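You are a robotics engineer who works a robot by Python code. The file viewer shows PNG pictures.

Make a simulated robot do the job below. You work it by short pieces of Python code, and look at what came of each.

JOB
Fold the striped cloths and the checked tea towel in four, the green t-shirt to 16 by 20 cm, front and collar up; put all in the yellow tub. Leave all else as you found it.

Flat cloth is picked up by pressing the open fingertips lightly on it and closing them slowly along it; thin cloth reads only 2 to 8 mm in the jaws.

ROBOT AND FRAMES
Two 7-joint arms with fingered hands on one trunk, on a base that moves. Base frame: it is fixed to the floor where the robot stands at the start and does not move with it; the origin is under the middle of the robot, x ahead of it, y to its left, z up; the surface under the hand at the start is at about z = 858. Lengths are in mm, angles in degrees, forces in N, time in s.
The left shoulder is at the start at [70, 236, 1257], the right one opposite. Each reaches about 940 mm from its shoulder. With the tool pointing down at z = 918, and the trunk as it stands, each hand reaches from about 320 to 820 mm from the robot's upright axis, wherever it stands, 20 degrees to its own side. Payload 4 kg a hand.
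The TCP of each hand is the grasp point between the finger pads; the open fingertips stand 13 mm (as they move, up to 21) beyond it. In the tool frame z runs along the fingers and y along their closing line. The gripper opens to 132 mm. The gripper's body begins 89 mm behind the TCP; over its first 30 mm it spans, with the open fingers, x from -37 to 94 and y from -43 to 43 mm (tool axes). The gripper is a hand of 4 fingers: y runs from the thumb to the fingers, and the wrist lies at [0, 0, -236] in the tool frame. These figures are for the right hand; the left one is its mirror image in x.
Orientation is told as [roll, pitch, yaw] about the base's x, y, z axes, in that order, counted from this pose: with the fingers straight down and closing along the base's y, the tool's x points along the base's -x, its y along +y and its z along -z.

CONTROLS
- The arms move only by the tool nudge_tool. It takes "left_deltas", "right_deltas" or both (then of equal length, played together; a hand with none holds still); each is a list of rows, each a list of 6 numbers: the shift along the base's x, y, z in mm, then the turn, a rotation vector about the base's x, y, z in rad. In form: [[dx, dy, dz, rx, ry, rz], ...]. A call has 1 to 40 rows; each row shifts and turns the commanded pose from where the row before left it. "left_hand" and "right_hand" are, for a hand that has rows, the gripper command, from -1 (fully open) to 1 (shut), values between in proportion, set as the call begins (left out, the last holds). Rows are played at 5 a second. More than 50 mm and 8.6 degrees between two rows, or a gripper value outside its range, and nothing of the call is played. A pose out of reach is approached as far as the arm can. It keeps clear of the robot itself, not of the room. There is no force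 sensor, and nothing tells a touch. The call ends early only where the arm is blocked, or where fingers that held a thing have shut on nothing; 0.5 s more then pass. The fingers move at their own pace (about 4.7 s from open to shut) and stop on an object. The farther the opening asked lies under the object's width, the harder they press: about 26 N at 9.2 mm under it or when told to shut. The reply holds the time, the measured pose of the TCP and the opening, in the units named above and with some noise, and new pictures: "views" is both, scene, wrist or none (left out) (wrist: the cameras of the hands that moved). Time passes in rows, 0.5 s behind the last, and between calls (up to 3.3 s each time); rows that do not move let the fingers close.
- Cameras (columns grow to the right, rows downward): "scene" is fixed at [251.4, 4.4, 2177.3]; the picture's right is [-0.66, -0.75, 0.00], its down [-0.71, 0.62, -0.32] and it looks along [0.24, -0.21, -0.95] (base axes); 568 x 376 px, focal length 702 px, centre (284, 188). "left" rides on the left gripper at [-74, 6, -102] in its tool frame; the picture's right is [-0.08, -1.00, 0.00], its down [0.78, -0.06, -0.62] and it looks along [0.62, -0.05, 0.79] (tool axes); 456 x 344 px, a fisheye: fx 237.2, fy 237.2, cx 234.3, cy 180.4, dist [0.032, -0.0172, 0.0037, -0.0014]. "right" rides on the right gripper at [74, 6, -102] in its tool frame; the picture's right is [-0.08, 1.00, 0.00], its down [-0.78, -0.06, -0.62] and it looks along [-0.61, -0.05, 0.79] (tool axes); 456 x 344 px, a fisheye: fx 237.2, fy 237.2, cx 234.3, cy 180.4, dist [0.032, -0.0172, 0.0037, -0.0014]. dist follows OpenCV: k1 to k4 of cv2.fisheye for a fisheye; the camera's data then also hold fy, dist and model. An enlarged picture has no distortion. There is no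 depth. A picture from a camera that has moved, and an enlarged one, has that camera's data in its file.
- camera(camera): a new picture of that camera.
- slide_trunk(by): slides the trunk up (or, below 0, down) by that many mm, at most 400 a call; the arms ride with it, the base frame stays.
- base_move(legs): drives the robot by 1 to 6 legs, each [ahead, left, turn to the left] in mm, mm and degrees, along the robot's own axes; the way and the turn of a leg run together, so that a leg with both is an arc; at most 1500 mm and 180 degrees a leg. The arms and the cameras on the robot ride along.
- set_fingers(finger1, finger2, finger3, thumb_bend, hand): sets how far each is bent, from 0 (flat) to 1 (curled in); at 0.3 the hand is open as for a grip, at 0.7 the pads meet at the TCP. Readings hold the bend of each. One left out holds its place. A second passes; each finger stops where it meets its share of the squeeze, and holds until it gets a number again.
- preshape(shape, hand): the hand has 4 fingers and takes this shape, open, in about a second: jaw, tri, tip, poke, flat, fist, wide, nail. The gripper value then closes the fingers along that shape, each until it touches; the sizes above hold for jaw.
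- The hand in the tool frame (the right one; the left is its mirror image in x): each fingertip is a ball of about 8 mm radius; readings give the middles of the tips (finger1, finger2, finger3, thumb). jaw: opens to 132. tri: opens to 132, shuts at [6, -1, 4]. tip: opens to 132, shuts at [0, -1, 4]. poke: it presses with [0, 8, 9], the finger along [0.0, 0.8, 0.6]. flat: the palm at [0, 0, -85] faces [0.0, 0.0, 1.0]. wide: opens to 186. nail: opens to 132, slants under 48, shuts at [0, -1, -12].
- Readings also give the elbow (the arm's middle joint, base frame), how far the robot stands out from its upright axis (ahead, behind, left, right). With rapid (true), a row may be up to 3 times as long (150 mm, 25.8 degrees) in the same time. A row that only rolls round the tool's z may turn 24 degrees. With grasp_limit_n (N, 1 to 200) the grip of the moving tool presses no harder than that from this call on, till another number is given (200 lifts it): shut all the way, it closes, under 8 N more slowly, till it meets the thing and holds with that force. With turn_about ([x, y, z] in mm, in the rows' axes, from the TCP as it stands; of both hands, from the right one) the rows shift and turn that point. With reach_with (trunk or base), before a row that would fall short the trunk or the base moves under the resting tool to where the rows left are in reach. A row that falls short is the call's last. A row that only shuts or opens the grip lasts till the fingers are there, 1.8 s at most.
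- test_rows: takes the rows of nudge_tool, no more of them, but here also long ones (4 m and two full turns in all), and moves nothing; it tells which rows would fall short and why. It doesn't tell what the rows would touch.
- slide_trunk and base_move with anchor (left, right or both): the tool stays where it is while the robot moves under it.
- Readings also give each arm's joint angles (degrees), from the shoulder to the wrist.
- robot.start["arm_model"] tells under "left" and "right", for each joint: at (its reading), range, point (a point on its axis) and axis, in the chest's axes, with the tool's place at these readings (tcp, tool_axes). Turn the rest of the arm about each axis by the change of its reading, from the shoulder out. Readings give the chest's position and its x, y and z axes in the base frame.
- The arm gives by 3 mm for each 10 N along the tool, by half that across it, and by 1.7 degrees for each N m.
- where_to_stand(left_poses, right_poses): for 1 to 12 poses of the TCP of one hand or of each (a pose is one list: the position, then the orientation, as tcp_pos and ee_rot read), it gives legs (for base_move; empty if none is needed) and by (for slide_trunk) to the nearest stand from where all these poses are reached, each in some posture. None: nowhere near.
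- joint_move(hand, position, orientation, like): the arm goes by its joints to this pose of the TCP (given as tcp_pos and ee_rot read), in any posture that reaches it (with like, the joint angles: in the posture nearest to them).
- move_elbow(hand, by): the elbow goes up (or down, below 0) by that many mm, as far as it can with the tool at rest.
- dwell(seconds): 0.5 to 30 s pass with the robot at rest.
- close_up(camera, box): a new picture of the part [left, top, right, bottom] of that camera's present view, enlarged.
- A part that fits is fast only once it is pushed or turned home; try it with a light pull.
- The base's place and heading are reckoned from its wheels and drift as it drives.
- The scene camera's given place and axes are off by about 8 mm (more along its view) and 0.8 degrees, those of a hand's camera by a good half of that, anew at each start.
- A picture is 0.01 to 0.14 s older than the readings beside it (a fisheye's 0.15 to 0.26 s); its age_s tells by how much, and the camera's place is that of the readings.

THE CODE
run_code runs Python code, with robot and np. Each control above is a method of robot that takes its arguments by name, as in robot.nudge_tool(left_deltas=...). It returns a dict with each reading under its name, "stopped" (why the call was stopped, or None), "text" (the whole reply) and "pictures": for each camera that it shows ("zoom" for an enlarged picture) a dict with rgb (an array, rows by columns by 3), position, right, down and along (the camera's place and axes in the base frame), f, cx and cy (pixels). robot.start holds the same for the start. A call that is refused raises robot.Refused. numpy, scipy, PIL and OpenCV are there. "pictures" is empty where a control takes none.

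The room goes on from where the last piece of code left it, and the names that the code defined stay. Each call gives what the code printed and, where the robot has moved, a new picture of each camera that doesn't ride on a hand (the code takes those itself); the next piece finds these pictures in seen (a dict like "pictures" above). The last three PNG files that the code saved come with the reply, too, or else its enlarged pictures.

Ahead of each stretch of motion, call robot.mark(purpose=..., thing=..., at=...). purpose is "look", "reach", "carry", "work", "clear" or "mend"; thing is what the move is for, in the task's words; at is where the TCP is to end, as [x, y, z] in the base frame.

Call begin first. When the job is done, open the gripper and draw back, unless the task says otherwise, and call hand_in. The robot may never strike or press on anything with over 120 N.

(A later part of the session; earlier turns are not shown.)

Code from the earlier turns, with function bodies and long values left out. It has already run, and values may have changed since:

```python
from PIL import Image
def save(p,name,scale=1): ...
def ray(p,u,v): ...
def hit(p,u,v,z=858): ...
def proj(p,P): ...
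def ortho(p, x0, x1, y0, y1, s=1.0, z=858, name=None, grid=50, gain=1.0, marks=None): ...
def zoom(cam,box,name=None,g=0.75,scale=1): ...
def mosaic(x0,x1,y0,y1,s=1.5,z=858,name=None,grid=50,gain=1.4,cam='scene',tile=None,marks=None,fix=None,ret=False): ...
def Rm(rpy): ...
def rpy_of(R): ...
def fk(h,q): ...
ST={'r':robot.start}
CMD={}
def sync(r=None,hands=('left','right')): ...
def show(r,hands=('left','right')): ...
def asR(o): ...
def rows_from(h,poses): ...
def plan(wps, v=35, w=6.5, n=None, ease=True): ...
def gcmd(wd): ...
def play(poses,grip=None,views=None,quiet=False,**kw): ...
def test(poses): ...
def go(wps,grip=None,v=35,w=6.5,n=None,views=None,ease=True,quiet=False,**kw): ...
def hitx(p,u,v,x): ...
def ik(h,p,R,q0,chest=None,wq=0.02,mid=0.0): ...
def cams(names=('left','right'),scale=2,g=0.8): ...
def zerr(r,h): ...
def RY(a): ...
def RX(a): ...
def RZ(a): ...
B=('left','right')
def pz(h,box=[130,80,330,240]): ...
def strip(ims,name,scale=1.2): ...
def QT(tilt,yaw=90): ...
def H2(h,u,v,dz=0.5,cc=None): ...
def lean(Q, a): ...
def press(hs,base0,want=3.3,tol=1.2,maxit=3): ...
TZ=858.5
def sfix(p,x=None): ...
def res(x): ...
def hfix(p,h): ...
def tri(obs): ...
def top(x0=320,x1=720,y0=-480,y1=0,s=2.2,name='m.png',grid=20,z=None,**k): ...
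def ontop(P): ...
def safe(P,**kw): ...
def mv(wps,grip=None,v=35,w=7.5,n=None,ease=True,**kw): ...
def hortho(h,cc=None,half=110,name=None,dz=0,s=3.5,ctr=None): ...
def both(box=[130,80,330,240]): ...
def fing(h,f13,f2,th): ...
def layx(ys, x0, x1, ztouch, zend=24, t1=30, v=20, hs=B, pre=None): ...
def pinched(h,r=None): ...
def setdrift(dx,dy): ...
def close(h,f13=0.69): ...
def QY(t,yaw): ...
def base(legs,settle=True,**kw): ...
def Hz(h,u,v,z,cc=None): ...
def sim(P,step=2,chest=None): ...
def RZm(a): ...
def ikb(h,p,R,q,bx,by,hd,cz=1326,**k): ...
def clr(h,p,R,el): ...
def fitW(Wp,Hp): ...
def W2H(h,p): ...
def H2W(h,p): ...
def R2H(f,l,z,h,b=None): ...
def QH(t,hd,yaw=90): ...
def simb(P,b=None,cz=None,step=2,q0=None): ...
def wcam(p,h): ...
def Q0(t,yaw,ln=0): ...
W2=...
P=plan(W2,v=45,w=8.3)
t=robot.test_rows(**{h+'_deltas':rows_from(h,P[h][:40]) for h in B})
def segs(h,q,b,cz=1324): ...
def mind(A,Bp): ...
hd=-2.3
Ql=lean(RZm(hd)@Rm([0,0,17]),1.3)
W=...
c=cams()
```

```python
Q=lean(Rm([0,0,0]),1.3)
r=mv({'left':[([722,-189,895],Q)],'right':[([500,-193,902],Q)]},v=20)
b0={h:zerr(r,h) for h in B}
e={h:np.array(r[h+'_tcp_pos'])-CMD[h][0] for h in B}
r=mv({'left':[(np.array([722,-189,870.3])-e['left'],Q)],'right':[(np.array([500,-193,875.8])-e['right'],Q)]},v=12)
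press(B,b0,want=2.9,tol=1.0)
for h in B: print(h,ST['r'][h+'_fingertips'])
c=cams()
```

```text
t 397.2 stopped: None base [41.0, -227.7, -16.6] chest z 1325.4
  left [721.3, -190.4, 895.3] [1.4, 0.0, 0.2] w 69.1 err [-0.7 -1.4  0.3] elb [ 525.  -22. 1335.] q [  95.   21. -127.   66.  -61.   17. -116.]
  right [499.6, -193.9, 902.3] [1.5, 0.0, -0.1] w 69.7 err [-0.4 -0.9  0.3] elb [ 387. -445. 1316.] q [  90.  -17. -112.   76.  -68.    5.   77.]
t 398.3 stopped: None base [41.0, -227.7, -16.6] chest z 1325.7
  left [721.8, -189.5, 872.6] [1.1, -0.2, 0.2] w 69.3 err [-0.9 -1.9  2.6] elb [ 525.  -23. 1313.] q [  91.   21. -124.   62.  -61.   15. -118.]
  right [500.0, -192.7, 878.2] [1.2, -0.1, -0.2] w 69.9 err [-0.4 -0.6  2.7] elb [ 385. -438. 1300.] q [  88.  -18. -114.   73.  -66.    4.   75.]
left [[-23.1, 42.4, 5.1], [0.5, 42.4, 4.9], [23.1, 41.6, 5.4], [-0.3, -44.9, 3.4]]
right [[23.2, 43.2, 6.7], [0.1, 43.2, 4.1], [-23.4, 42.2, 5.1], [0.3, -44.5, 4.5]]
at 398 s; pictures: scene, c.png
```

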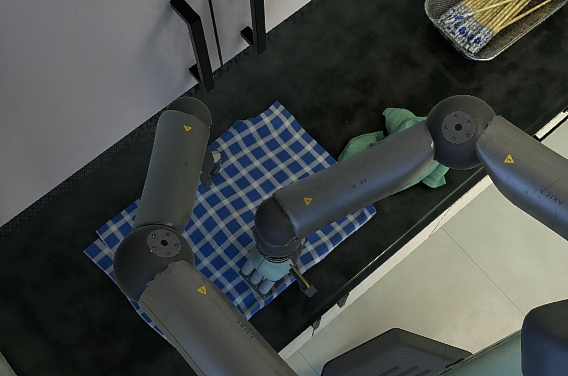

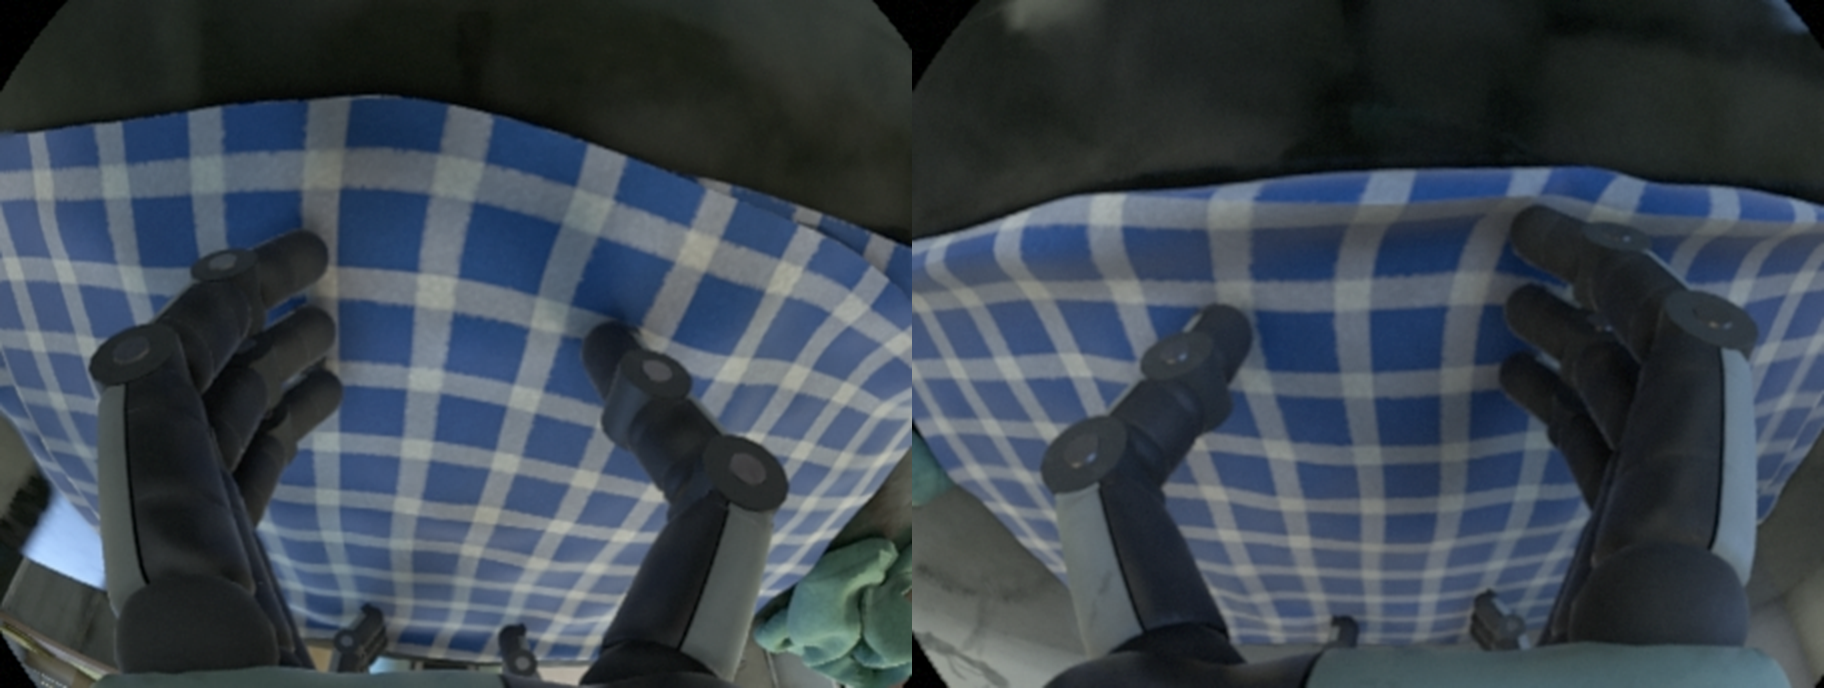

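```python
robot.mark(purpose="work",thing="checked tea towel: second fold",at=[520,-250,1170])
fing('left',.60,.60,.60);fing('right',.60,.60,.60)
c=cams()
```

```text
left 399.2 None [[-23.1, 25.5, 4.1], [0.1, 25.2, 5.2], [23.9, 24.4, 4.9], [0.2, -27.0, 2.4]] [0.6, 0.6, 0.6, 0.59] zerr 3.1
right 400.1 None [[23.0, 25.3, 5.8], [0.7, 24.6, 5.3], [-23.1, 25.4, 5.2], [-0.1, -27.5, 2.7]] [0.6, 0.6, 0.6, 0.59] zerr 3.2
at 400 s; pictures: scene, c.png
```

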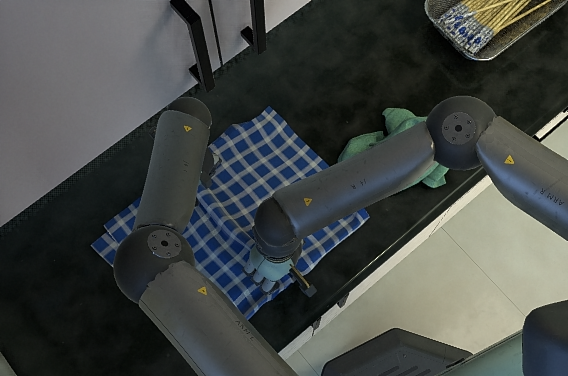

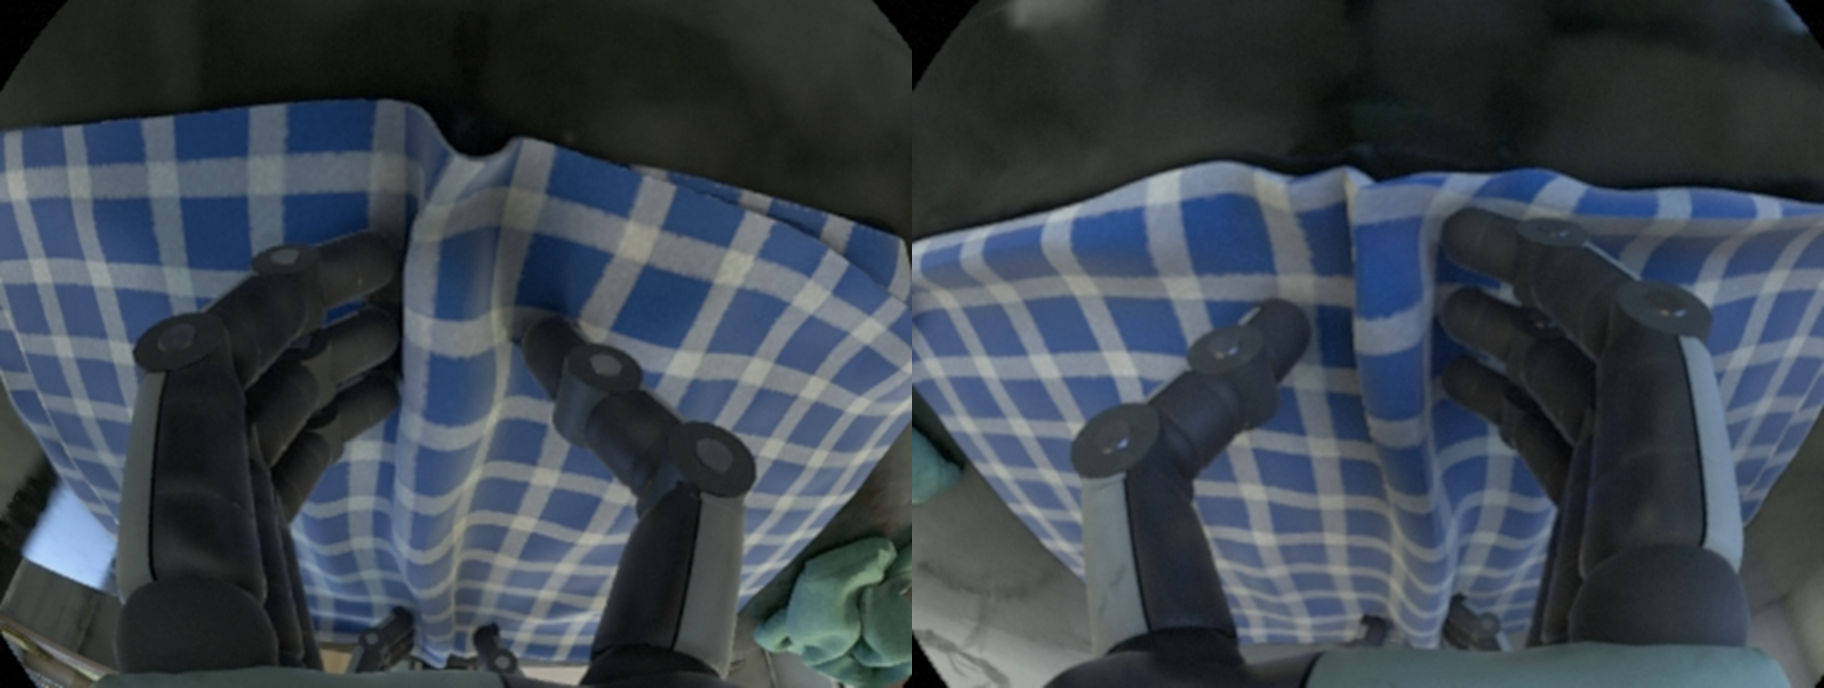

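```python
def close2(h):
    r=fing(h,0.68,0.73,0.74)
    if pinched(h)>24:
        go({h:[(CMD[h][0]+[0,0,2.5],None)]},n=1,quiet=True); r=fing(h,0.68,0.73,0.74)
close2('left');close2('right')
c=cams(); Image.open('c.png').save('c0.png')
r=mv({'left':[(CMD['left'][0]+[0,0,25],None),([712,-188,965],QH(3,0,0))],'right':[(CMD['right'][0]+[0,0,25],None),([490,-192,972],QH(3,0,0))]},v=22)
for h in B: print(h,round(pinched(h),1))
c=cams()
```

```text
left 401.5 None [[-22.9, 12.1, 5.4], [-0.2, 11.6, 3.9], [23.1, 11.8, 5.6], [-0.2, -7.9, 1.5]] [0.67, 0.69, 0.67, 0.7] zerr 2.7
right 402.6 None [[23.3, 12.2, 4.4], [0.6, 11.2, 4.0], [-21.9, 13.1, 5.8], [-0.6, -8.0, 1.5]] [0.67, 0.69, 0.67, 0.7] zerr 3.0
t 404.3 stopped: None base [40.9, -227.7, -16.6] chest z 1324.7
  left [711.1, -188.5, 965.1] [0.1, -2.8, 0.1] w 15.1 err [-0.9 -0.5  0.1] elb [ 519.   20. 1373.] q [ 101.   28. -120.   78.  -67.   12. -113.]
  right [490.0, -193.2, 972.4] [-0.1, -2.9, 0.0] w 15.1 err [ 0.  -1.2  0.4] elb [ 385. -454. 1362.] q [  98.  -15. -105.   85.  -73.    6.   83.]
left 19.6
right 19.4
at 404 s; pictures: scene, c0.png, c.png
```

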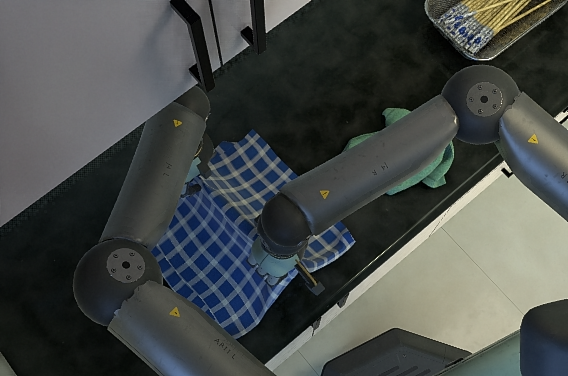

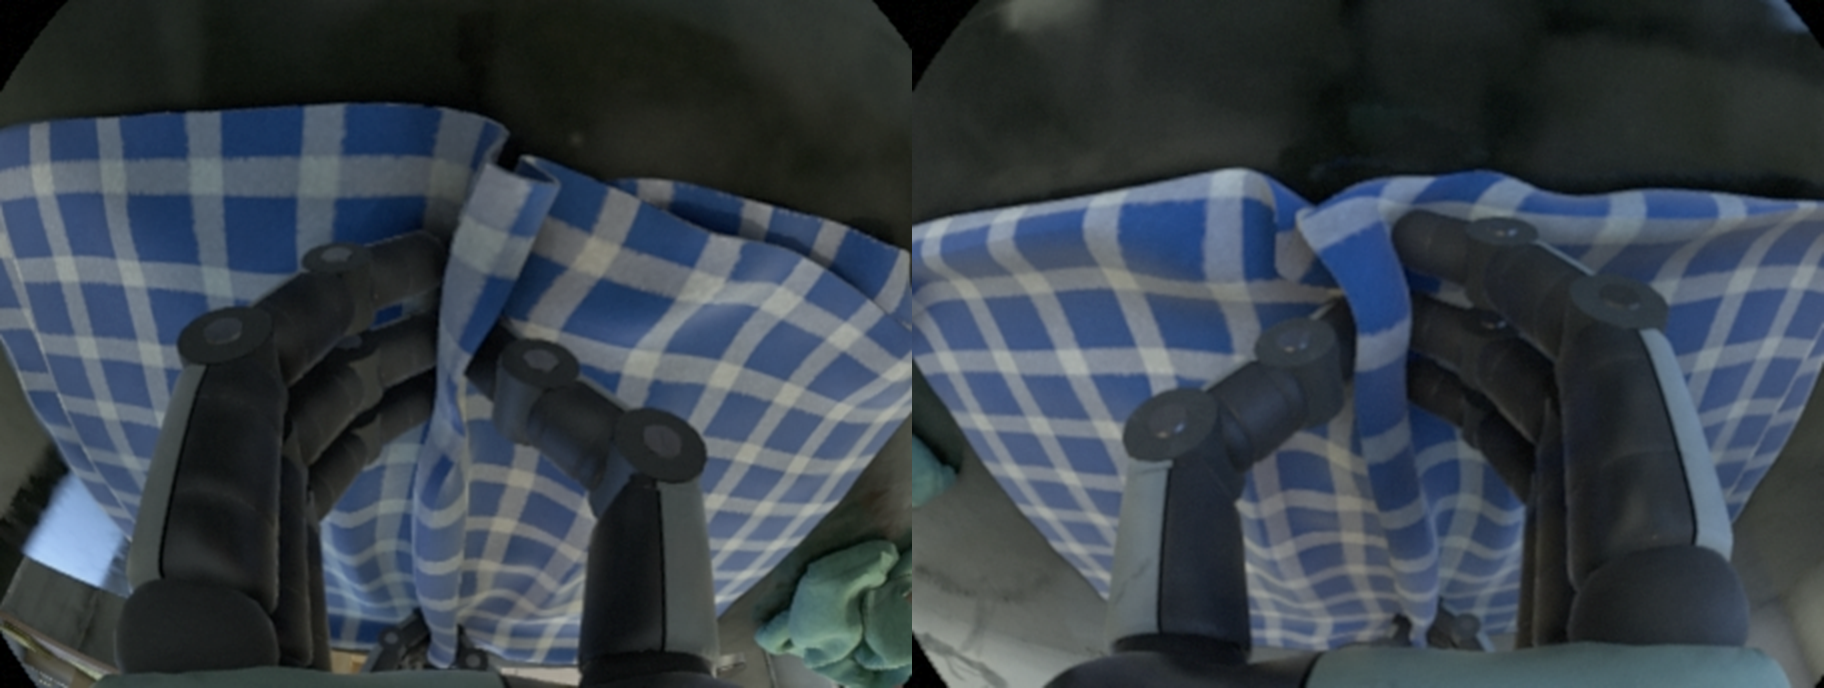

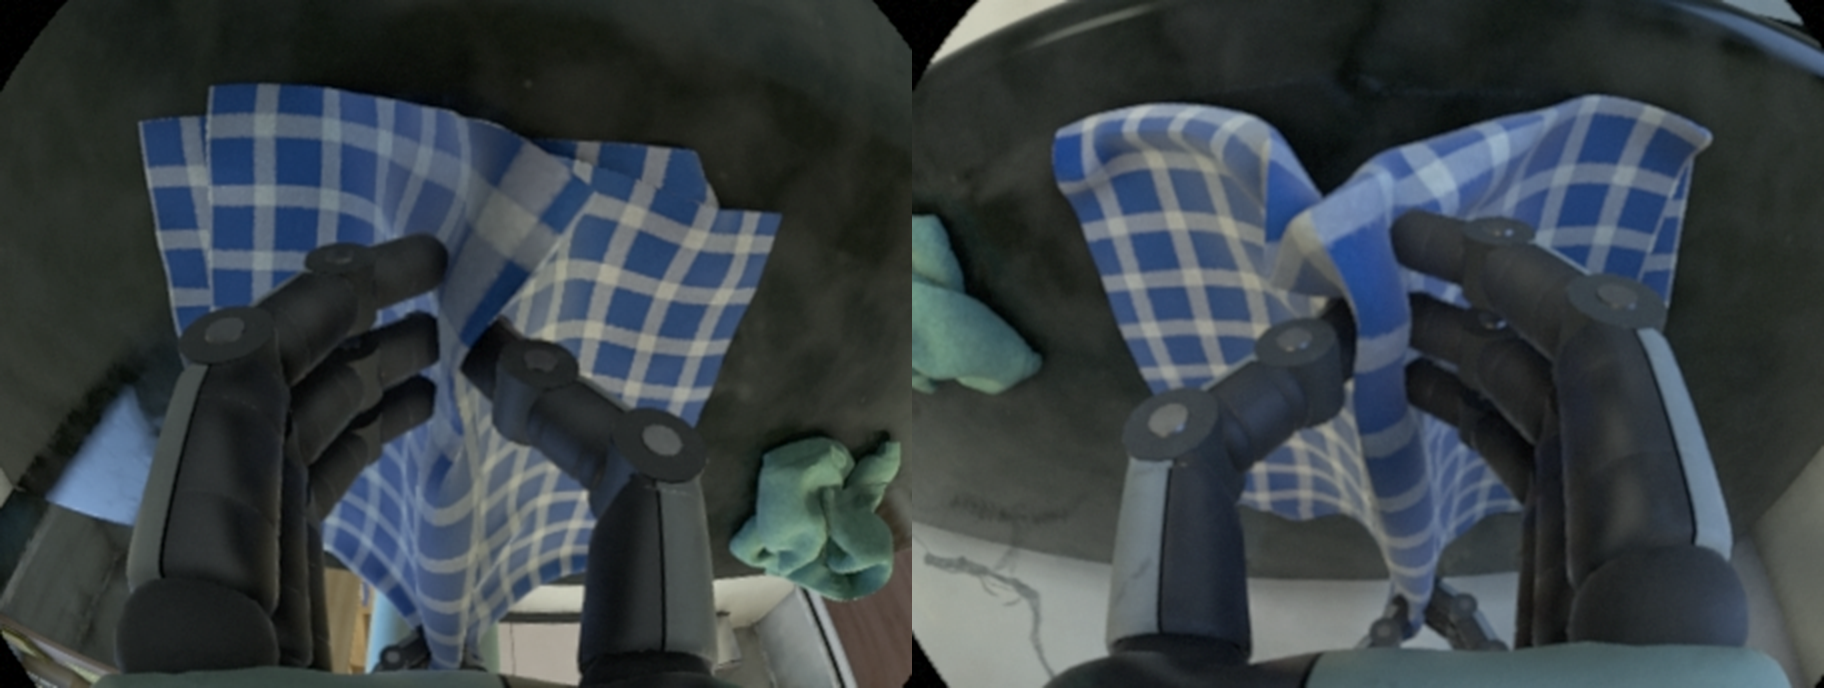

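```python
hd=-16.6
def pair(cx,cy,z,ang,tilt,D=221.0):
    u=np.array([np.cos(np.radians(ang)),np.sin(np.radians(ang)),0])
    Q=RZm(hd)@RY(-tilt)@Rm([0,0,ang-hd])
    C=np.array([cx,cy,z]); return (C+u*D/2,Q),(C-u*D/2+[0,0,7],Q)
cf=R2H(500,-115,0,'left')
ks=[(585,-191,1030,2,7),(562,-200,1085,10,11),(545,-235,1120,25,14),(528,-295,1145,42,17),(510,-375,1160,58,20),(cf[0],cf[1],1168,73.4,22)]
W={'left':[pair(*k)[0] for k in ks],'right':[pair(*k)[1] for k in ks]}
P=plan(W,v=28,w=7); print([round(np.linalg.norm(a[0]-b[0]+[0,0,7])) for a,b in zip(P['left'],P['right'])])
test(P); qq=simb(P,step=3)
```

```text
[222, 222, 221, 221, 222, 220, 220, 221, 221, 220, 221, 221, 221, 221, 221, 222, 222, 222, 221, 221]
every row is in reach
left [ 697 -187 1026] [ 107   33 -117   87  -70   10 -108] 0.0 elbW [ 472   91 1403] wtopW [ 637 -128 1353]
left [ 665 -181 1094] [ 114   39 -112  101  -75    7  -90] 0.0 elbW [ 449  131 1433] wtopW [ 578 -116 1417]
left [ 635 -194 1129] [ 117   40 -108  109  -78    6  -66] 0.0 elbW [ 441  138 1447] wtopW [ 531 -127 1447]
left [ 603 -230 1148] [ 119   36 -104  114  -80    5  -41] 0.0 elbW [ 444  116 1461] wtopW [ 486 -160 1463]
left [ 568 -282 1160] [ 119   28 -100  116  -81    5  -17] 0.0 elbW [ 451   69 1475] wtopW [ 441 -211 1470]
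left [ 533 -345 1167] [119  17 -97 113 -83   5   2] 0.0 elbW [ 452    2 1486] wtopW [ 402 -274 1473]
left [ 519 -375 1168] [119  11 -96 111 -83   5   9] 0.0 elbW [ 449  -30 1489] wtopW [ 386 -304 1474]
right [ 476 -195 1033] [ 104  -14 -100   91  -78    7   87] 0.0 elbW [ 369 -420 1395] wtopW [ 414 -147 1353]
right [ 451 -229 1101] [112  -7 -94 105 -82   9  83] 0.0 elbW [ 355 -455 1446] wtopW [ 364 -175 1417]
right [ 445 -306 1136] [116   5 -92 118 -83  10  66] 0.0 elbW [ 334 -529 1473] wtopW [ 345 -248 1447]
right [ 446 -387 1155] [119  19 -93 126 -84   9  45] 0.0 elbW [ 299 -605 1482] wtopW [ 336 -325 1463]
right [ 451 -469 1167] [121  33 -96 130 -84   7  22] 0.0 elbW [ 251 -675 1475] wtopW [ 332 -404 1470]
right [ 455 -552 1174] [ 122   46 -100  129  -84    5   -3] 0.0 elbW [ 194 -730 1455] wtopW [ 332 -485 1473]
right [ 456 -587 1175] [ 123   51 -101  128  -84    4  -14] 0.0 elbW [ 170 -748 1445] wtopW [ 332 -519 1474]
at 404 s; pictures: scene
```

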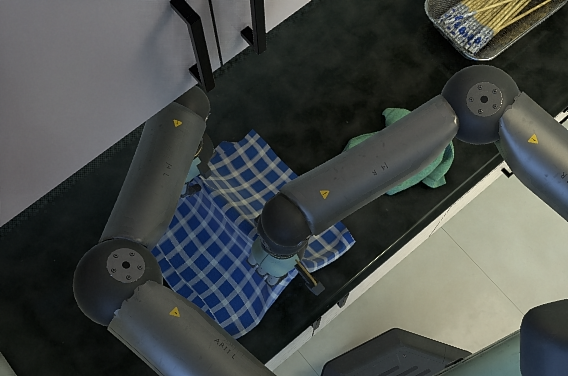

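```python
ks=[(582,-191,1028,2,10),(556,-200,1082,10,17),(540,-235,1117,25,22),(526,-295,1143,42,25),(510,-375,1160,58,27),(cf[0],cf[1],1168,73.4,28)]
W={'left':[pair(*k)[0] for k in ks],'right':[pair(*k)[1] for k in ks]}
P=plan(W,v=27,w=6.5)
qq=simb({'left':P['left'][:12]},step=2)
r=safe(P)
for h in B: print(h,round(pinched(h),1))
c=cams()
```

```text
left [ 703 -188  997] [ 104   31 -118   84  -67    9 -110] 0.0 elbW [ 477   83 1388] wtopW [ 644 -130 1325]
left [ 685 -186 1046] [ 110   37 -115   97  -69    4 -100] 0.0 elbW [ 460  120 1412] wtopW [ 595 -119 1368]
left [ 662 -181 1087] [ 114   42 -112  108  -72    0  -87] 0.0 elbW [ 443  148 1428] wtopW [ 542 -108 1401]
left [ 644 -187 1113] [ 117   44 -110  114  -74   -3  -71] 0.0 elbW [ 435  157 1437] wtopW [ 505 -110 1420]
left [ 626 -200 1130] [ 118   43 -108  119  -76   -3  -56] 0.0 elbW [ 434  152 1447] wtopW [ 477 -121 1433]
left [ 607 -222 1144] [ 119   39 -105  121  -78   -4  -40] 0.0 elbW [ 438  133 1458] wtopW [ 451 -143 1442]
t 409.8 stopped: None base [41.0, -227.7, -16.6] chest z 1325.4
  left [517.9, -376.1, 1169.2] [-27.7, 0.0, 73.3] w 15.1 err [-0.9 -1.2  1.2] elb [ 435.  -76. 1554.] q [ 133.    9. -109.  118.  -68.    5.   18.]
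  right [454.4, -588.6, 1176.0] [-27.9, 0.1, 73.2] w 15.1 err [-1.2 -2.   1. ] elb [ 132. -757. 1505.] q [ 140.   49. -121.  134.  -70.    1.   -9.]
left 19.6
right 19.4
at 410 s; pictures: scene, c.png
```

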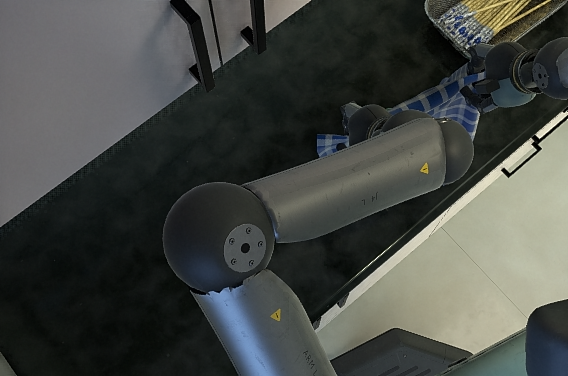

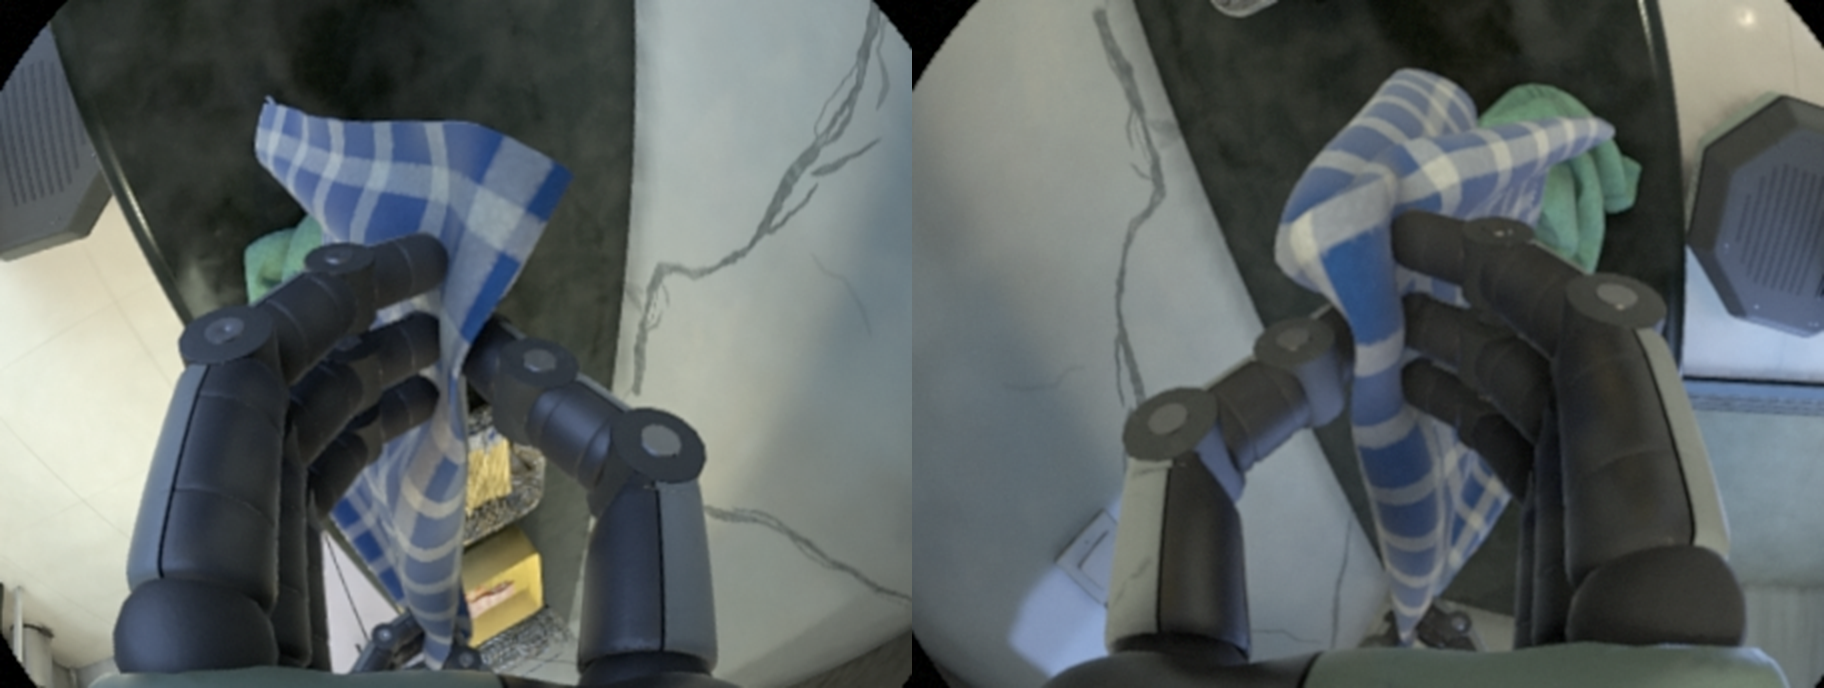

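```python
robot.mark(purpose="carry",thing="checked tea towel to the yellow tub",at=[400,-1300,910])
r=mv({h:[(CMD[h][0]+[0,0,32],None)] for h in B},n=2)
r=base([[119,-1042,14.2]])
for h in B: print(h,round(pinched(h),1))
c=cams()
```

```text
t 412.0 stopped: None base [41.0, -227.7, -16.6] chest z 1325.5
  left [517.2, -375.4, 1200.3] [-27.7, 0.0, 73.3] w 15.1 err [-1.6 -0.5  0.3] elb [ 426.  -65. 1566.] q [ 135.   10. -107.  117.  -70.    9.   16.]
  right [455.2, -587.4, 1208.1] [-27.8, 0.0, 73.2] w 15.1 err [-0.4 -0.8  1.1] elb [ 124. -752. 1516.] q [ 143.   49. -118.  132.  -73.    6.  -10.]
t 418.4 stopped: None base [-10.2, -1255.1, -3.0] chest z 1325.4
  left [488.0, -1285.5, 1200.6] [-27.7, -0.1, 87.4] w 15.1 err [0. 0. 0.] elb [  324. -1006.  1566.] q [ 135.   10. -107.  117.  -70.    9.   16.]
  right [478.5, -1506.5, 1207.9] [-27.8, 0.0, 87.2] w 15.1 err [0. 0. 0.] elb [  197. -1746.  1515.] q [ 143.   49. -118.  133.  -73.    6.  -10.]
left 19.6
right 19.4
at 419 s; pictures: scene, c.png
```

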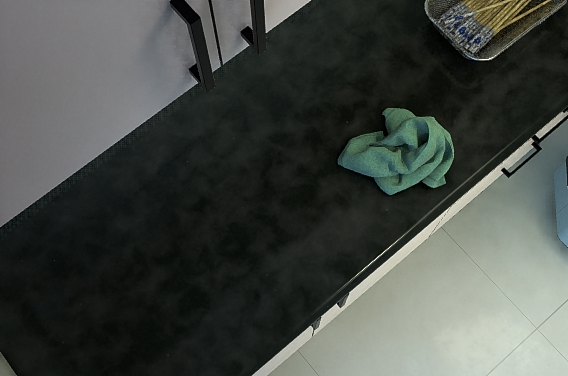

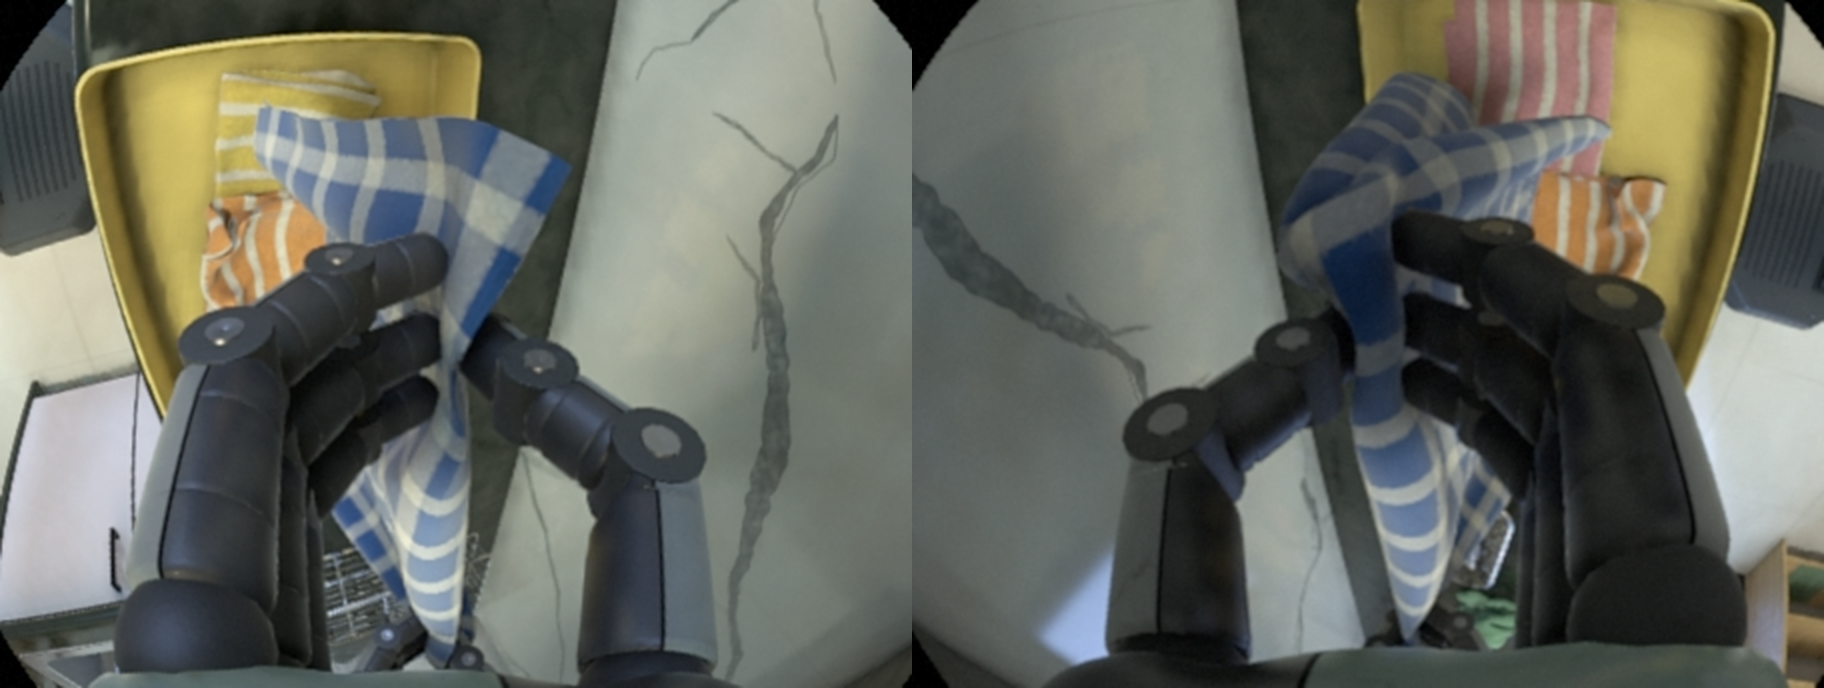

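```python
print('L near rim',[Hz('left',*p,940) for p in [(76,100),(100,240),(162,415)]])
print('L left rim',[Hz('left',*p,940) for p in [(110,60),(270,37),(450,33)]])
print('L far rim',[Hz('left',*p,940) for p in [(481,60),(476,115)]])
print('R near rim',[Hz('right',*p,940) for p in [(1775,40),(1745,220),(1690,385)]])
print('R far rim',[Hz('right',*p,940) for p in [(1359,20),(1364,100)]])
print('R right rim',Hz('right',1745,2,940))
for z in (960,980,1000): print(z,'left corner',Hz('left',262,107,z),'right near corner',Hz('right',1612,127,z),'right far',Hz('right',1415,72,z))
ortho(c['left'],300,700,-1450,-1150,2.4,z=940,name='o1.png',grid=20,gain=1.2)
ortho(c['right'],300,700,-1660,-1350,2.4,z=947,name='o2.png',grid=20,gain=1.2)
```

```text
L near rim [array([  339.1, -1216.5,   940. ]), array([  330.7, -1317.7,   940. ]), array([  321.7, -1487.8,   940. ])]
L left rim [array([  366.9, -1197.2,   940. ]), array([  474.2, -1204.6,   940. ]), array([  605.4, -1209.4,   940. ])]
L far rim [array([  632.7, -1230.7,   940. ]), array([  630.4, -1276.4,   940. ])]
R near rim [array([  325.6, -1599. ,   947. ]), array([  332.3, -1470.9,   947. ]), array([  340.6, -1319.5,   947. ])]
R far rim [array([  622.4, -1606.6,   947. ]), array([  627.9, -1540.1,   947. ])]
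R right rim [  346.6 -1620.5   947. ]
960 left corner [  463.2 -1250.1   960. ] right near corner [  434.8 -1525.1   967. ] right far [  571.3 -1560.7   967. ]
980 left corner [  461.7 -1247.6   980. ] right near corner [  434.1 -1528.3   987. ] right far [  562.2 -1561.7   987. ]
1000 left corner [  460.2 -1245.   1000. ] right near corner [  433.3 -1531.4  1007. ] right far [  553.1 -1562.7  1007. ]
at 419 s; pictures: o1.png, o2.png
```

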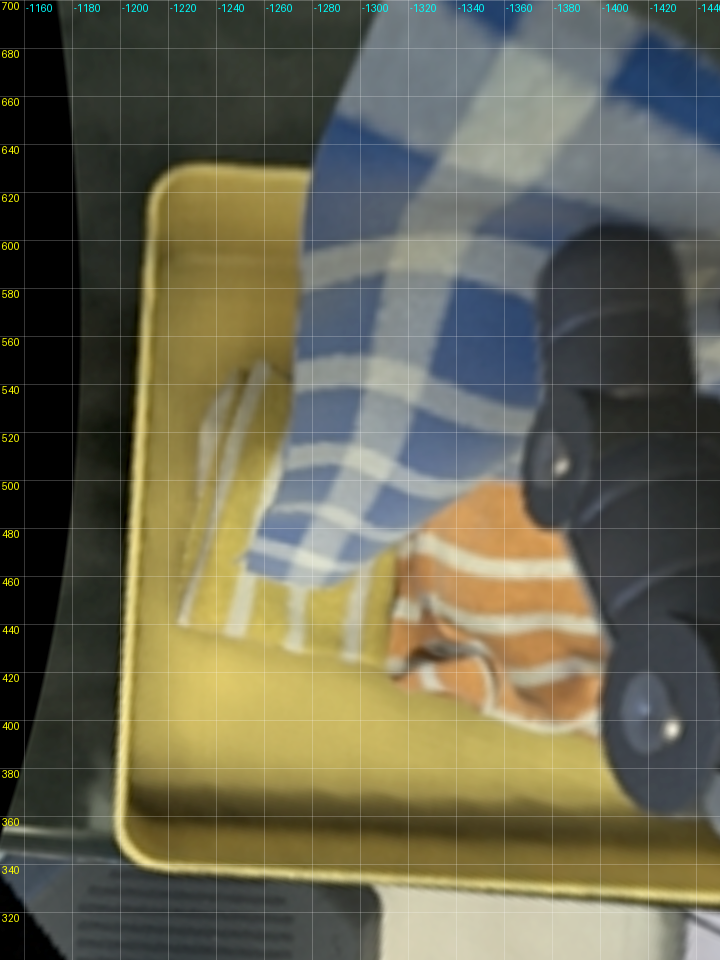

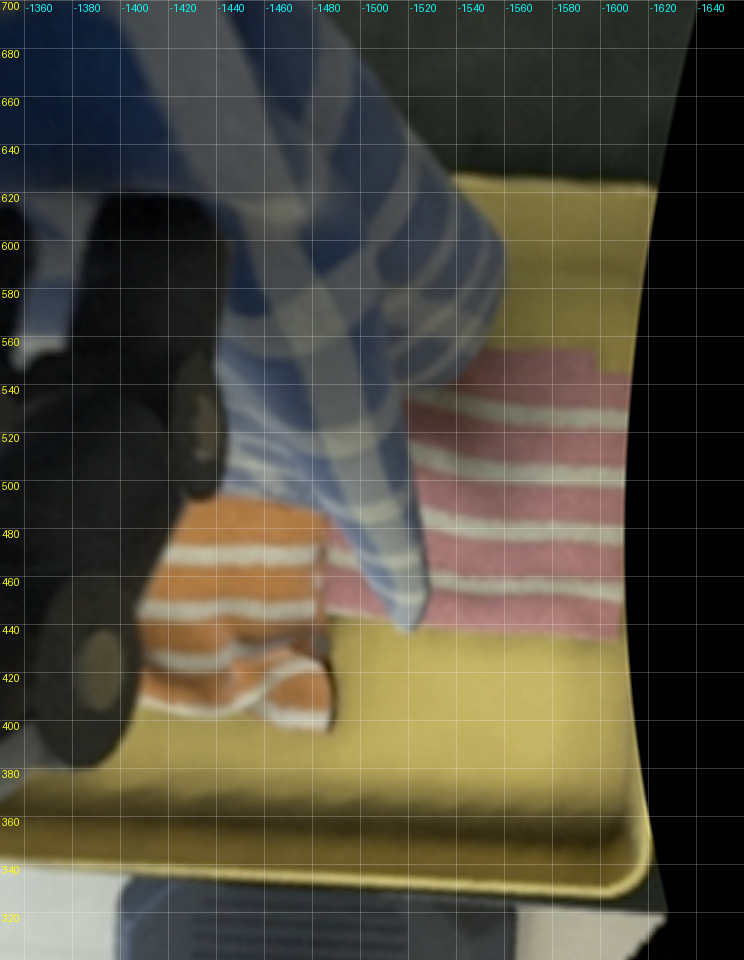

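```python
hd=-3.0
def tubpair(x,z,tilt,D=221.,yc=-1421):
    C=np.array([480,yc,z])+RZm(hd)@np.array([x-480,0,0.]); u=RZm(hd)@np.array([0,1,0.])
    return (C+u*D/2+[-2,0,0],QH(tilt,hd)),(C-u*D/2+[2,0,7],QH(tilt,hd))
prof=[(600,1200,38),(698,1192,46),(690,1115,45),(622,1076,40),(542,1030,35),(482,985,30),(446,938,25),(428,905,22)]
W={'left':[tubpair(*k)[0] for k in prof],'right':[tubpair(*k)[1] for k in prof]}
P=plan(W,v=26); print(len(P['left'])); test(P)
for h in B:
    q=ST['r'][h+'_joint angles']
    for p_,R_ in W[h]:
        q,e,el=ikb(h,p_,R_,q,-10.2,-1255.1,-3.0,1325); print(h,np.round(p_).astype(int),np.round(q).astype(int),round(e,1),np.round(el).astype(int),np.round(p_-R_[:,2]*330).astype(int))
```

```text
27
every row is in reach
left [  604 -1317  1200] [ 130    2 -116   98  -64   -1    5] 0.0 [  343 -1050  1542] [  401 -1306  1460]
left [  701 -1322  1192] [ 125   -2 -124   84  -56   -7   -4] 0.0 [  362 -1073  1510] [  464 -1310  1421]
left [  693 -1322  1115] [ 118   -3 -127   85  -53  -14   -1] 0.0 [  381 -1080  1473] [  460 -1309  1348]
left [  626 -1318  1076] [ 118   -2 -125   96  -57  -15    7] 0.0 [  382 -1076  1473] [  414 -1307  1329]
left [  546 -1314  1030] [ 116   -3 -124  106  -60  -17   18] 0.0 [  385 -1084  1463] [  357 -1304  1300]
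left [  486 -1311   985] [ 112   -5 -124  112  -61  -18   24] 0.0 [  391 -1097  1441] [  321 -1302  1271]
left [  450 -1309   938] [ 107   -7 -126  112  -60  -19   26] 0.0 [  398 -1106  1410] [  311 -1302  1237]
left [  432 -1308   905] [ 103   -8 -128  110  -58  -20   25] 0.0 [  402 -1111  1386] [  308 -1301  1211]
right [  596 -1538  1207] [ 135   48 -124  116  -62   -7  -25] 0.0 [  223 -1741  1493] [  393 -1527  1467]
right [  694 -1543  1199] [ 127   42 -126  101  -50  -14  -34] 0.0 [  265 -1717  1477] [  457 -1530  1428]
right [  686 -1542  1122] [ 120   43 -129  103  -44  -21  -34] 0.0 [  279 -1721  1446] [  453 -1530  1355]
right [  618 -1539  1083] [ 121   46 -130  114  -48  -23  -29] 0.0 [  264 -1739  1440] [  406 -1528  1336]
right [  538 -1535  1037] [ 120   50 -133  126  -50  -28  -24] 0.0 [  251 -1755  1428] [  349 -1525  1307]
right [  478 -1531   992] [ 117   51 -136  131  -51  -31  -21] 0.0 [  251 -1760  1412] [  313 -1523  1278]
right [  442 -1530   945] [ 111   51 -138  131  -48  -33  -21] 0.0 [  261 -1758  1391] [  303 -1522  1244]
right [  424 -1529   912] [ 107   50 -139  130  -46  -34  -22] 0.0 [  270 -1755  1374] [  301 -1522  1218]
at 419 s; pictures: scene
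```

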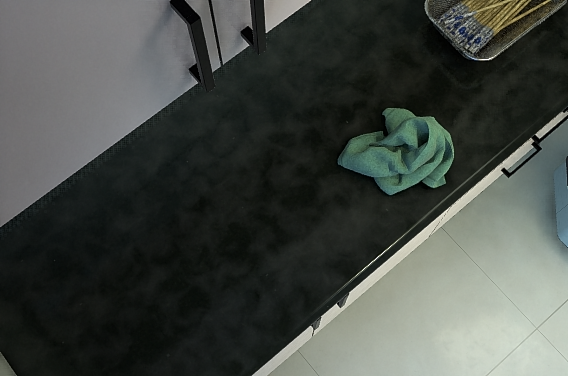

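```python
r=mv({h:W[h][:6] for h in B},v=26)
for h in B: print(h,round(pinched(h),1))
c=cams()
```

```text
t 425.0 stopped: None base [-10.2, -1255.2, -2.9] chest z 1325.7
  left [486.4, -1310.8, 984.8] [-30.1, 0.0, 86.8] w 14.9 err [ 0.6 -0.  -0.2] elb [  395. -1093.  1438.] q [ 112.   -4. -123.  113.  -63.  -20.   25.]
  right [479.0, -1531.5, 991.6] [-30.2, -0.1, 87.0] w 15.1 err [ 0.8 -0.  -0.4] elb [  245. -1779.  1372.] q [ 107.   56. -122.  132.  -60.  -34.  -21.]
left 19.6
right 19.4
at 425 s; pictures: scene, c.png
```

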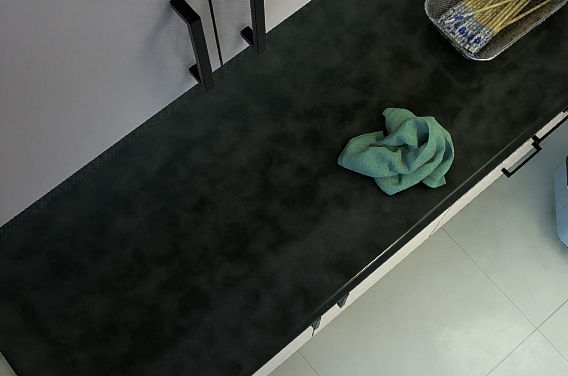

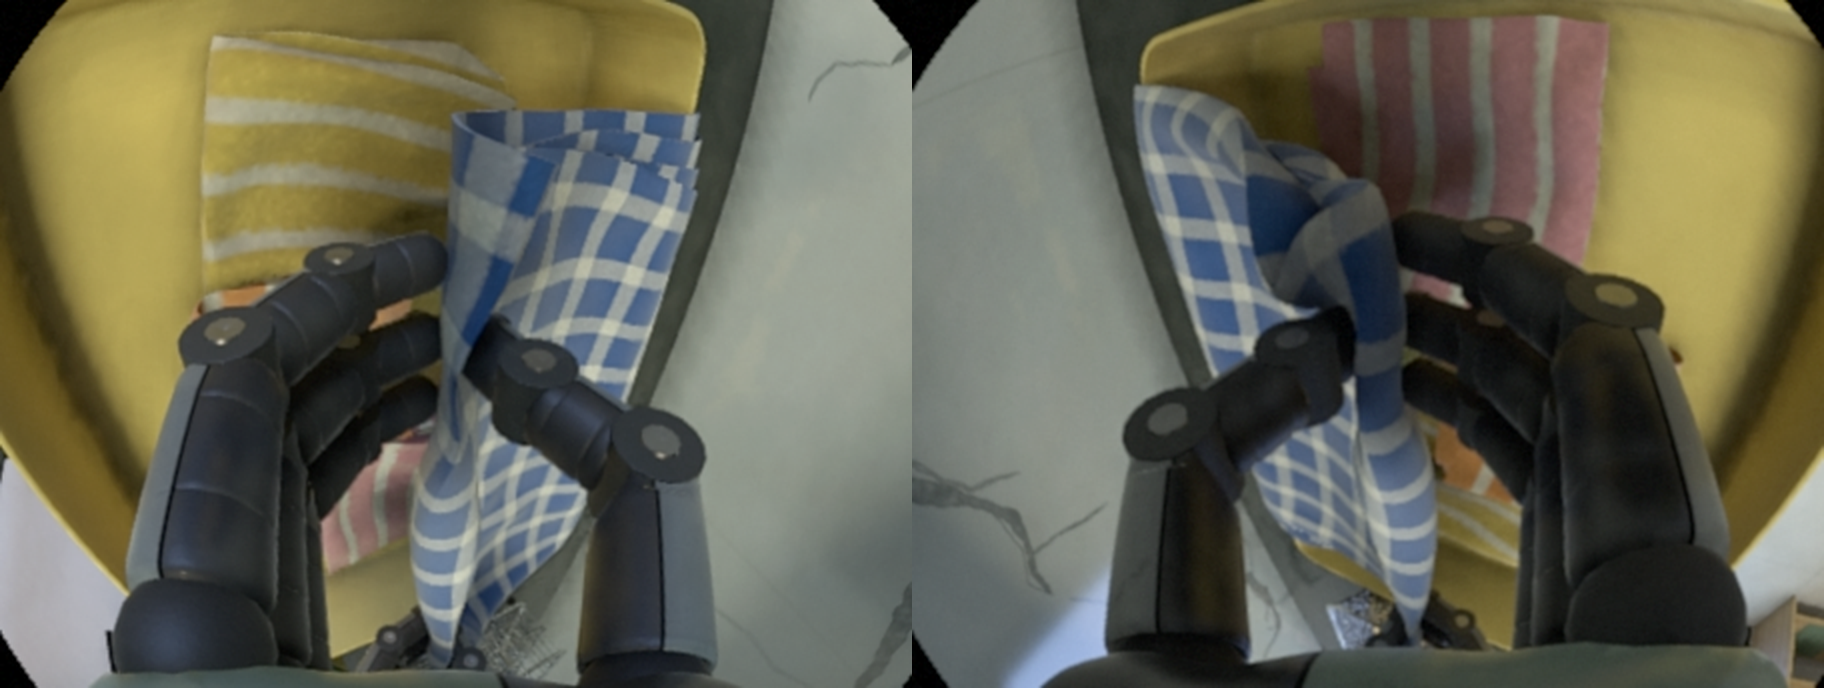

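```python
r=mv({h:W[h][6:] for h in B},v=16)
c=cams()
```

```text
t 427.4 stopped: None base [-10.2, -1255.2, -2.9] chest z 1325.8
  left [432.1, -1308.3, 904.9] [-22.3, 0.2, 86.9] w 14.9 err [ 0.2 -0.4 -0.1] elb [  406. -1106.  1381.] q [ 102.   -6. -126.  111.  -60.  -22.   25.]
  right [425.3, -1529.2, 910.5] [-22.4, 0.0, 87.1] w 15.1 err [ 1.  -0.6 -1.5] elb [  251. -1778.  1326.] q [  94.   56. -123.  130.  -56.  -37.  -24.]
at 427 s; pictures: scene, c.png
```

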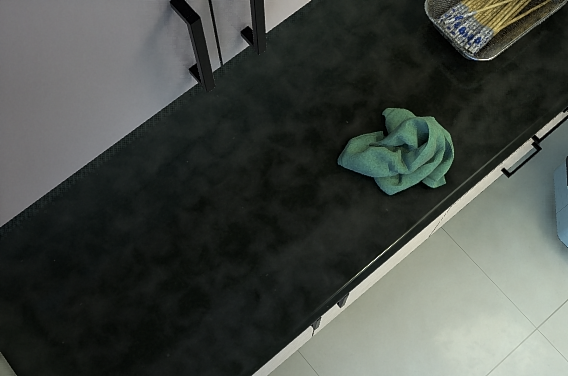

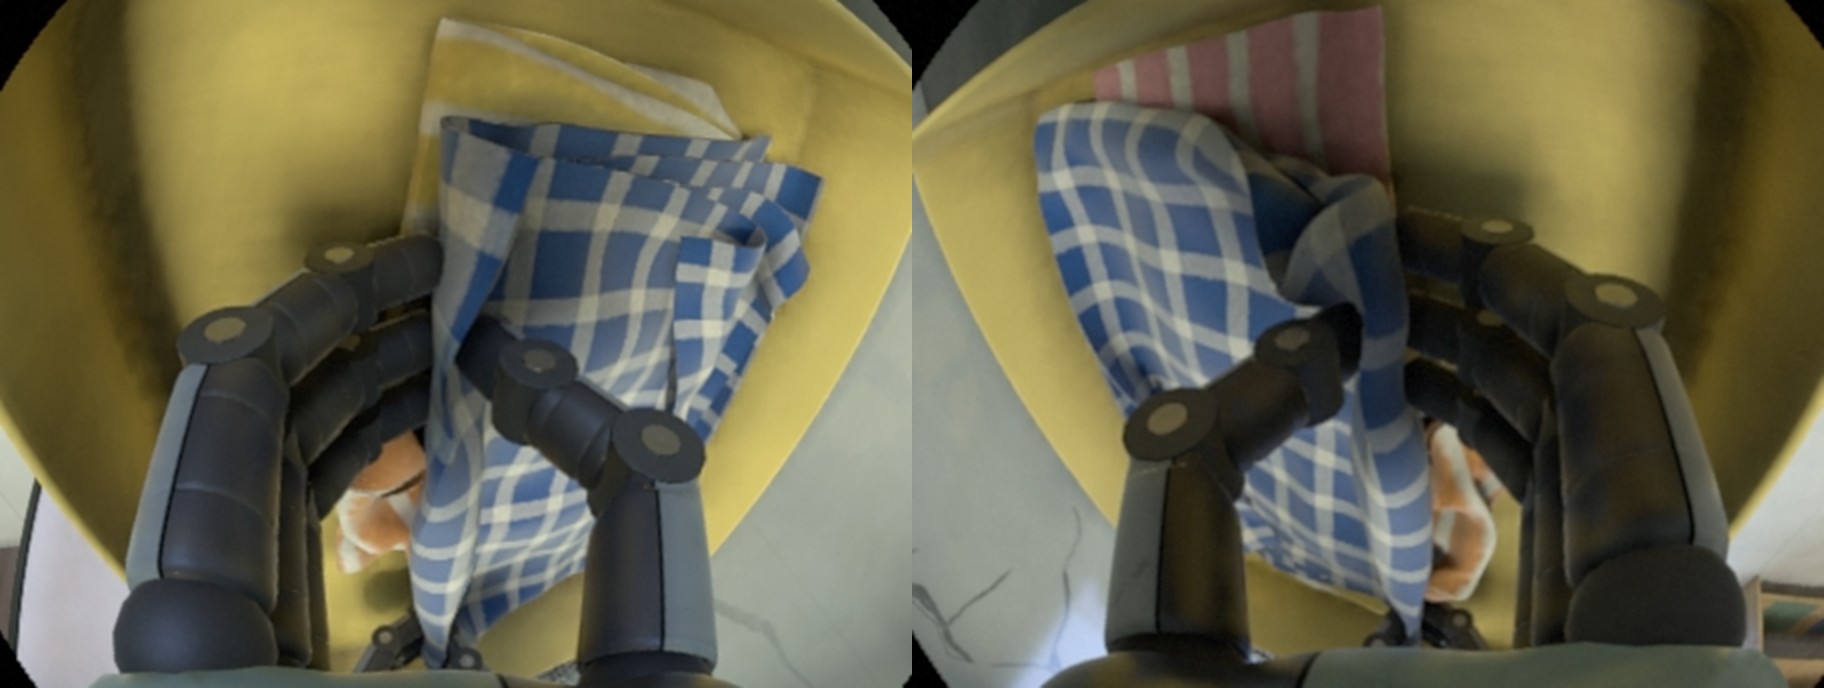

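```python
robot.mark(purpose="clear",thing="checked tea towel in the tub",at=[480,-1310,1000])
r=robot.nudge_tool(left_deltas=[[0]*6]*2,right_deltas=[[0]*6]*2,left_hand=gcmd(32),right_hand=gcmd(32)); ST['r']=r
prof=[(416,907,12),(404,922,6),(402,950,4),(440,985,4)]
r=mv({'left':[tubpair(*k)[0] for k in prof],'right':[tubpair(*k)[1] for k in prof]},v=18)
c=cams()
ortho(c['left'],320,660,-1480,-1180,3,z=882,name='o1.png',grid=20,gain=1.2)
ortho(c['right'],320,660,-1650,-1350,3,z=889,name='o2.png',grid=20,gain=1.2)
```

```text
t 430.8 stopped: None base [-10.2, -1255.2, -3.0] chest z 1325.3
  left [444.9, -1308.9, 985.2] [-4.1, 0.1, 87.0] w 31.3 err [ 1.1 -0.3  0.2] elb [  403. -1054.  1431.] q [ 110.    3. -118.  105.  -60.    9.   11.]
  right [436.8, -1529.8, 991.4] [-4.0, 0.0, 87.1] w 31.5 err [ 0.5 -0.5 -0.6] elb [  269. -1758.  1383.] q [ 107.   51. -116.  121.  -72.   -1.  -22.]
at 431 s; pictures: scene, c.png, o1.png, o2.png
```

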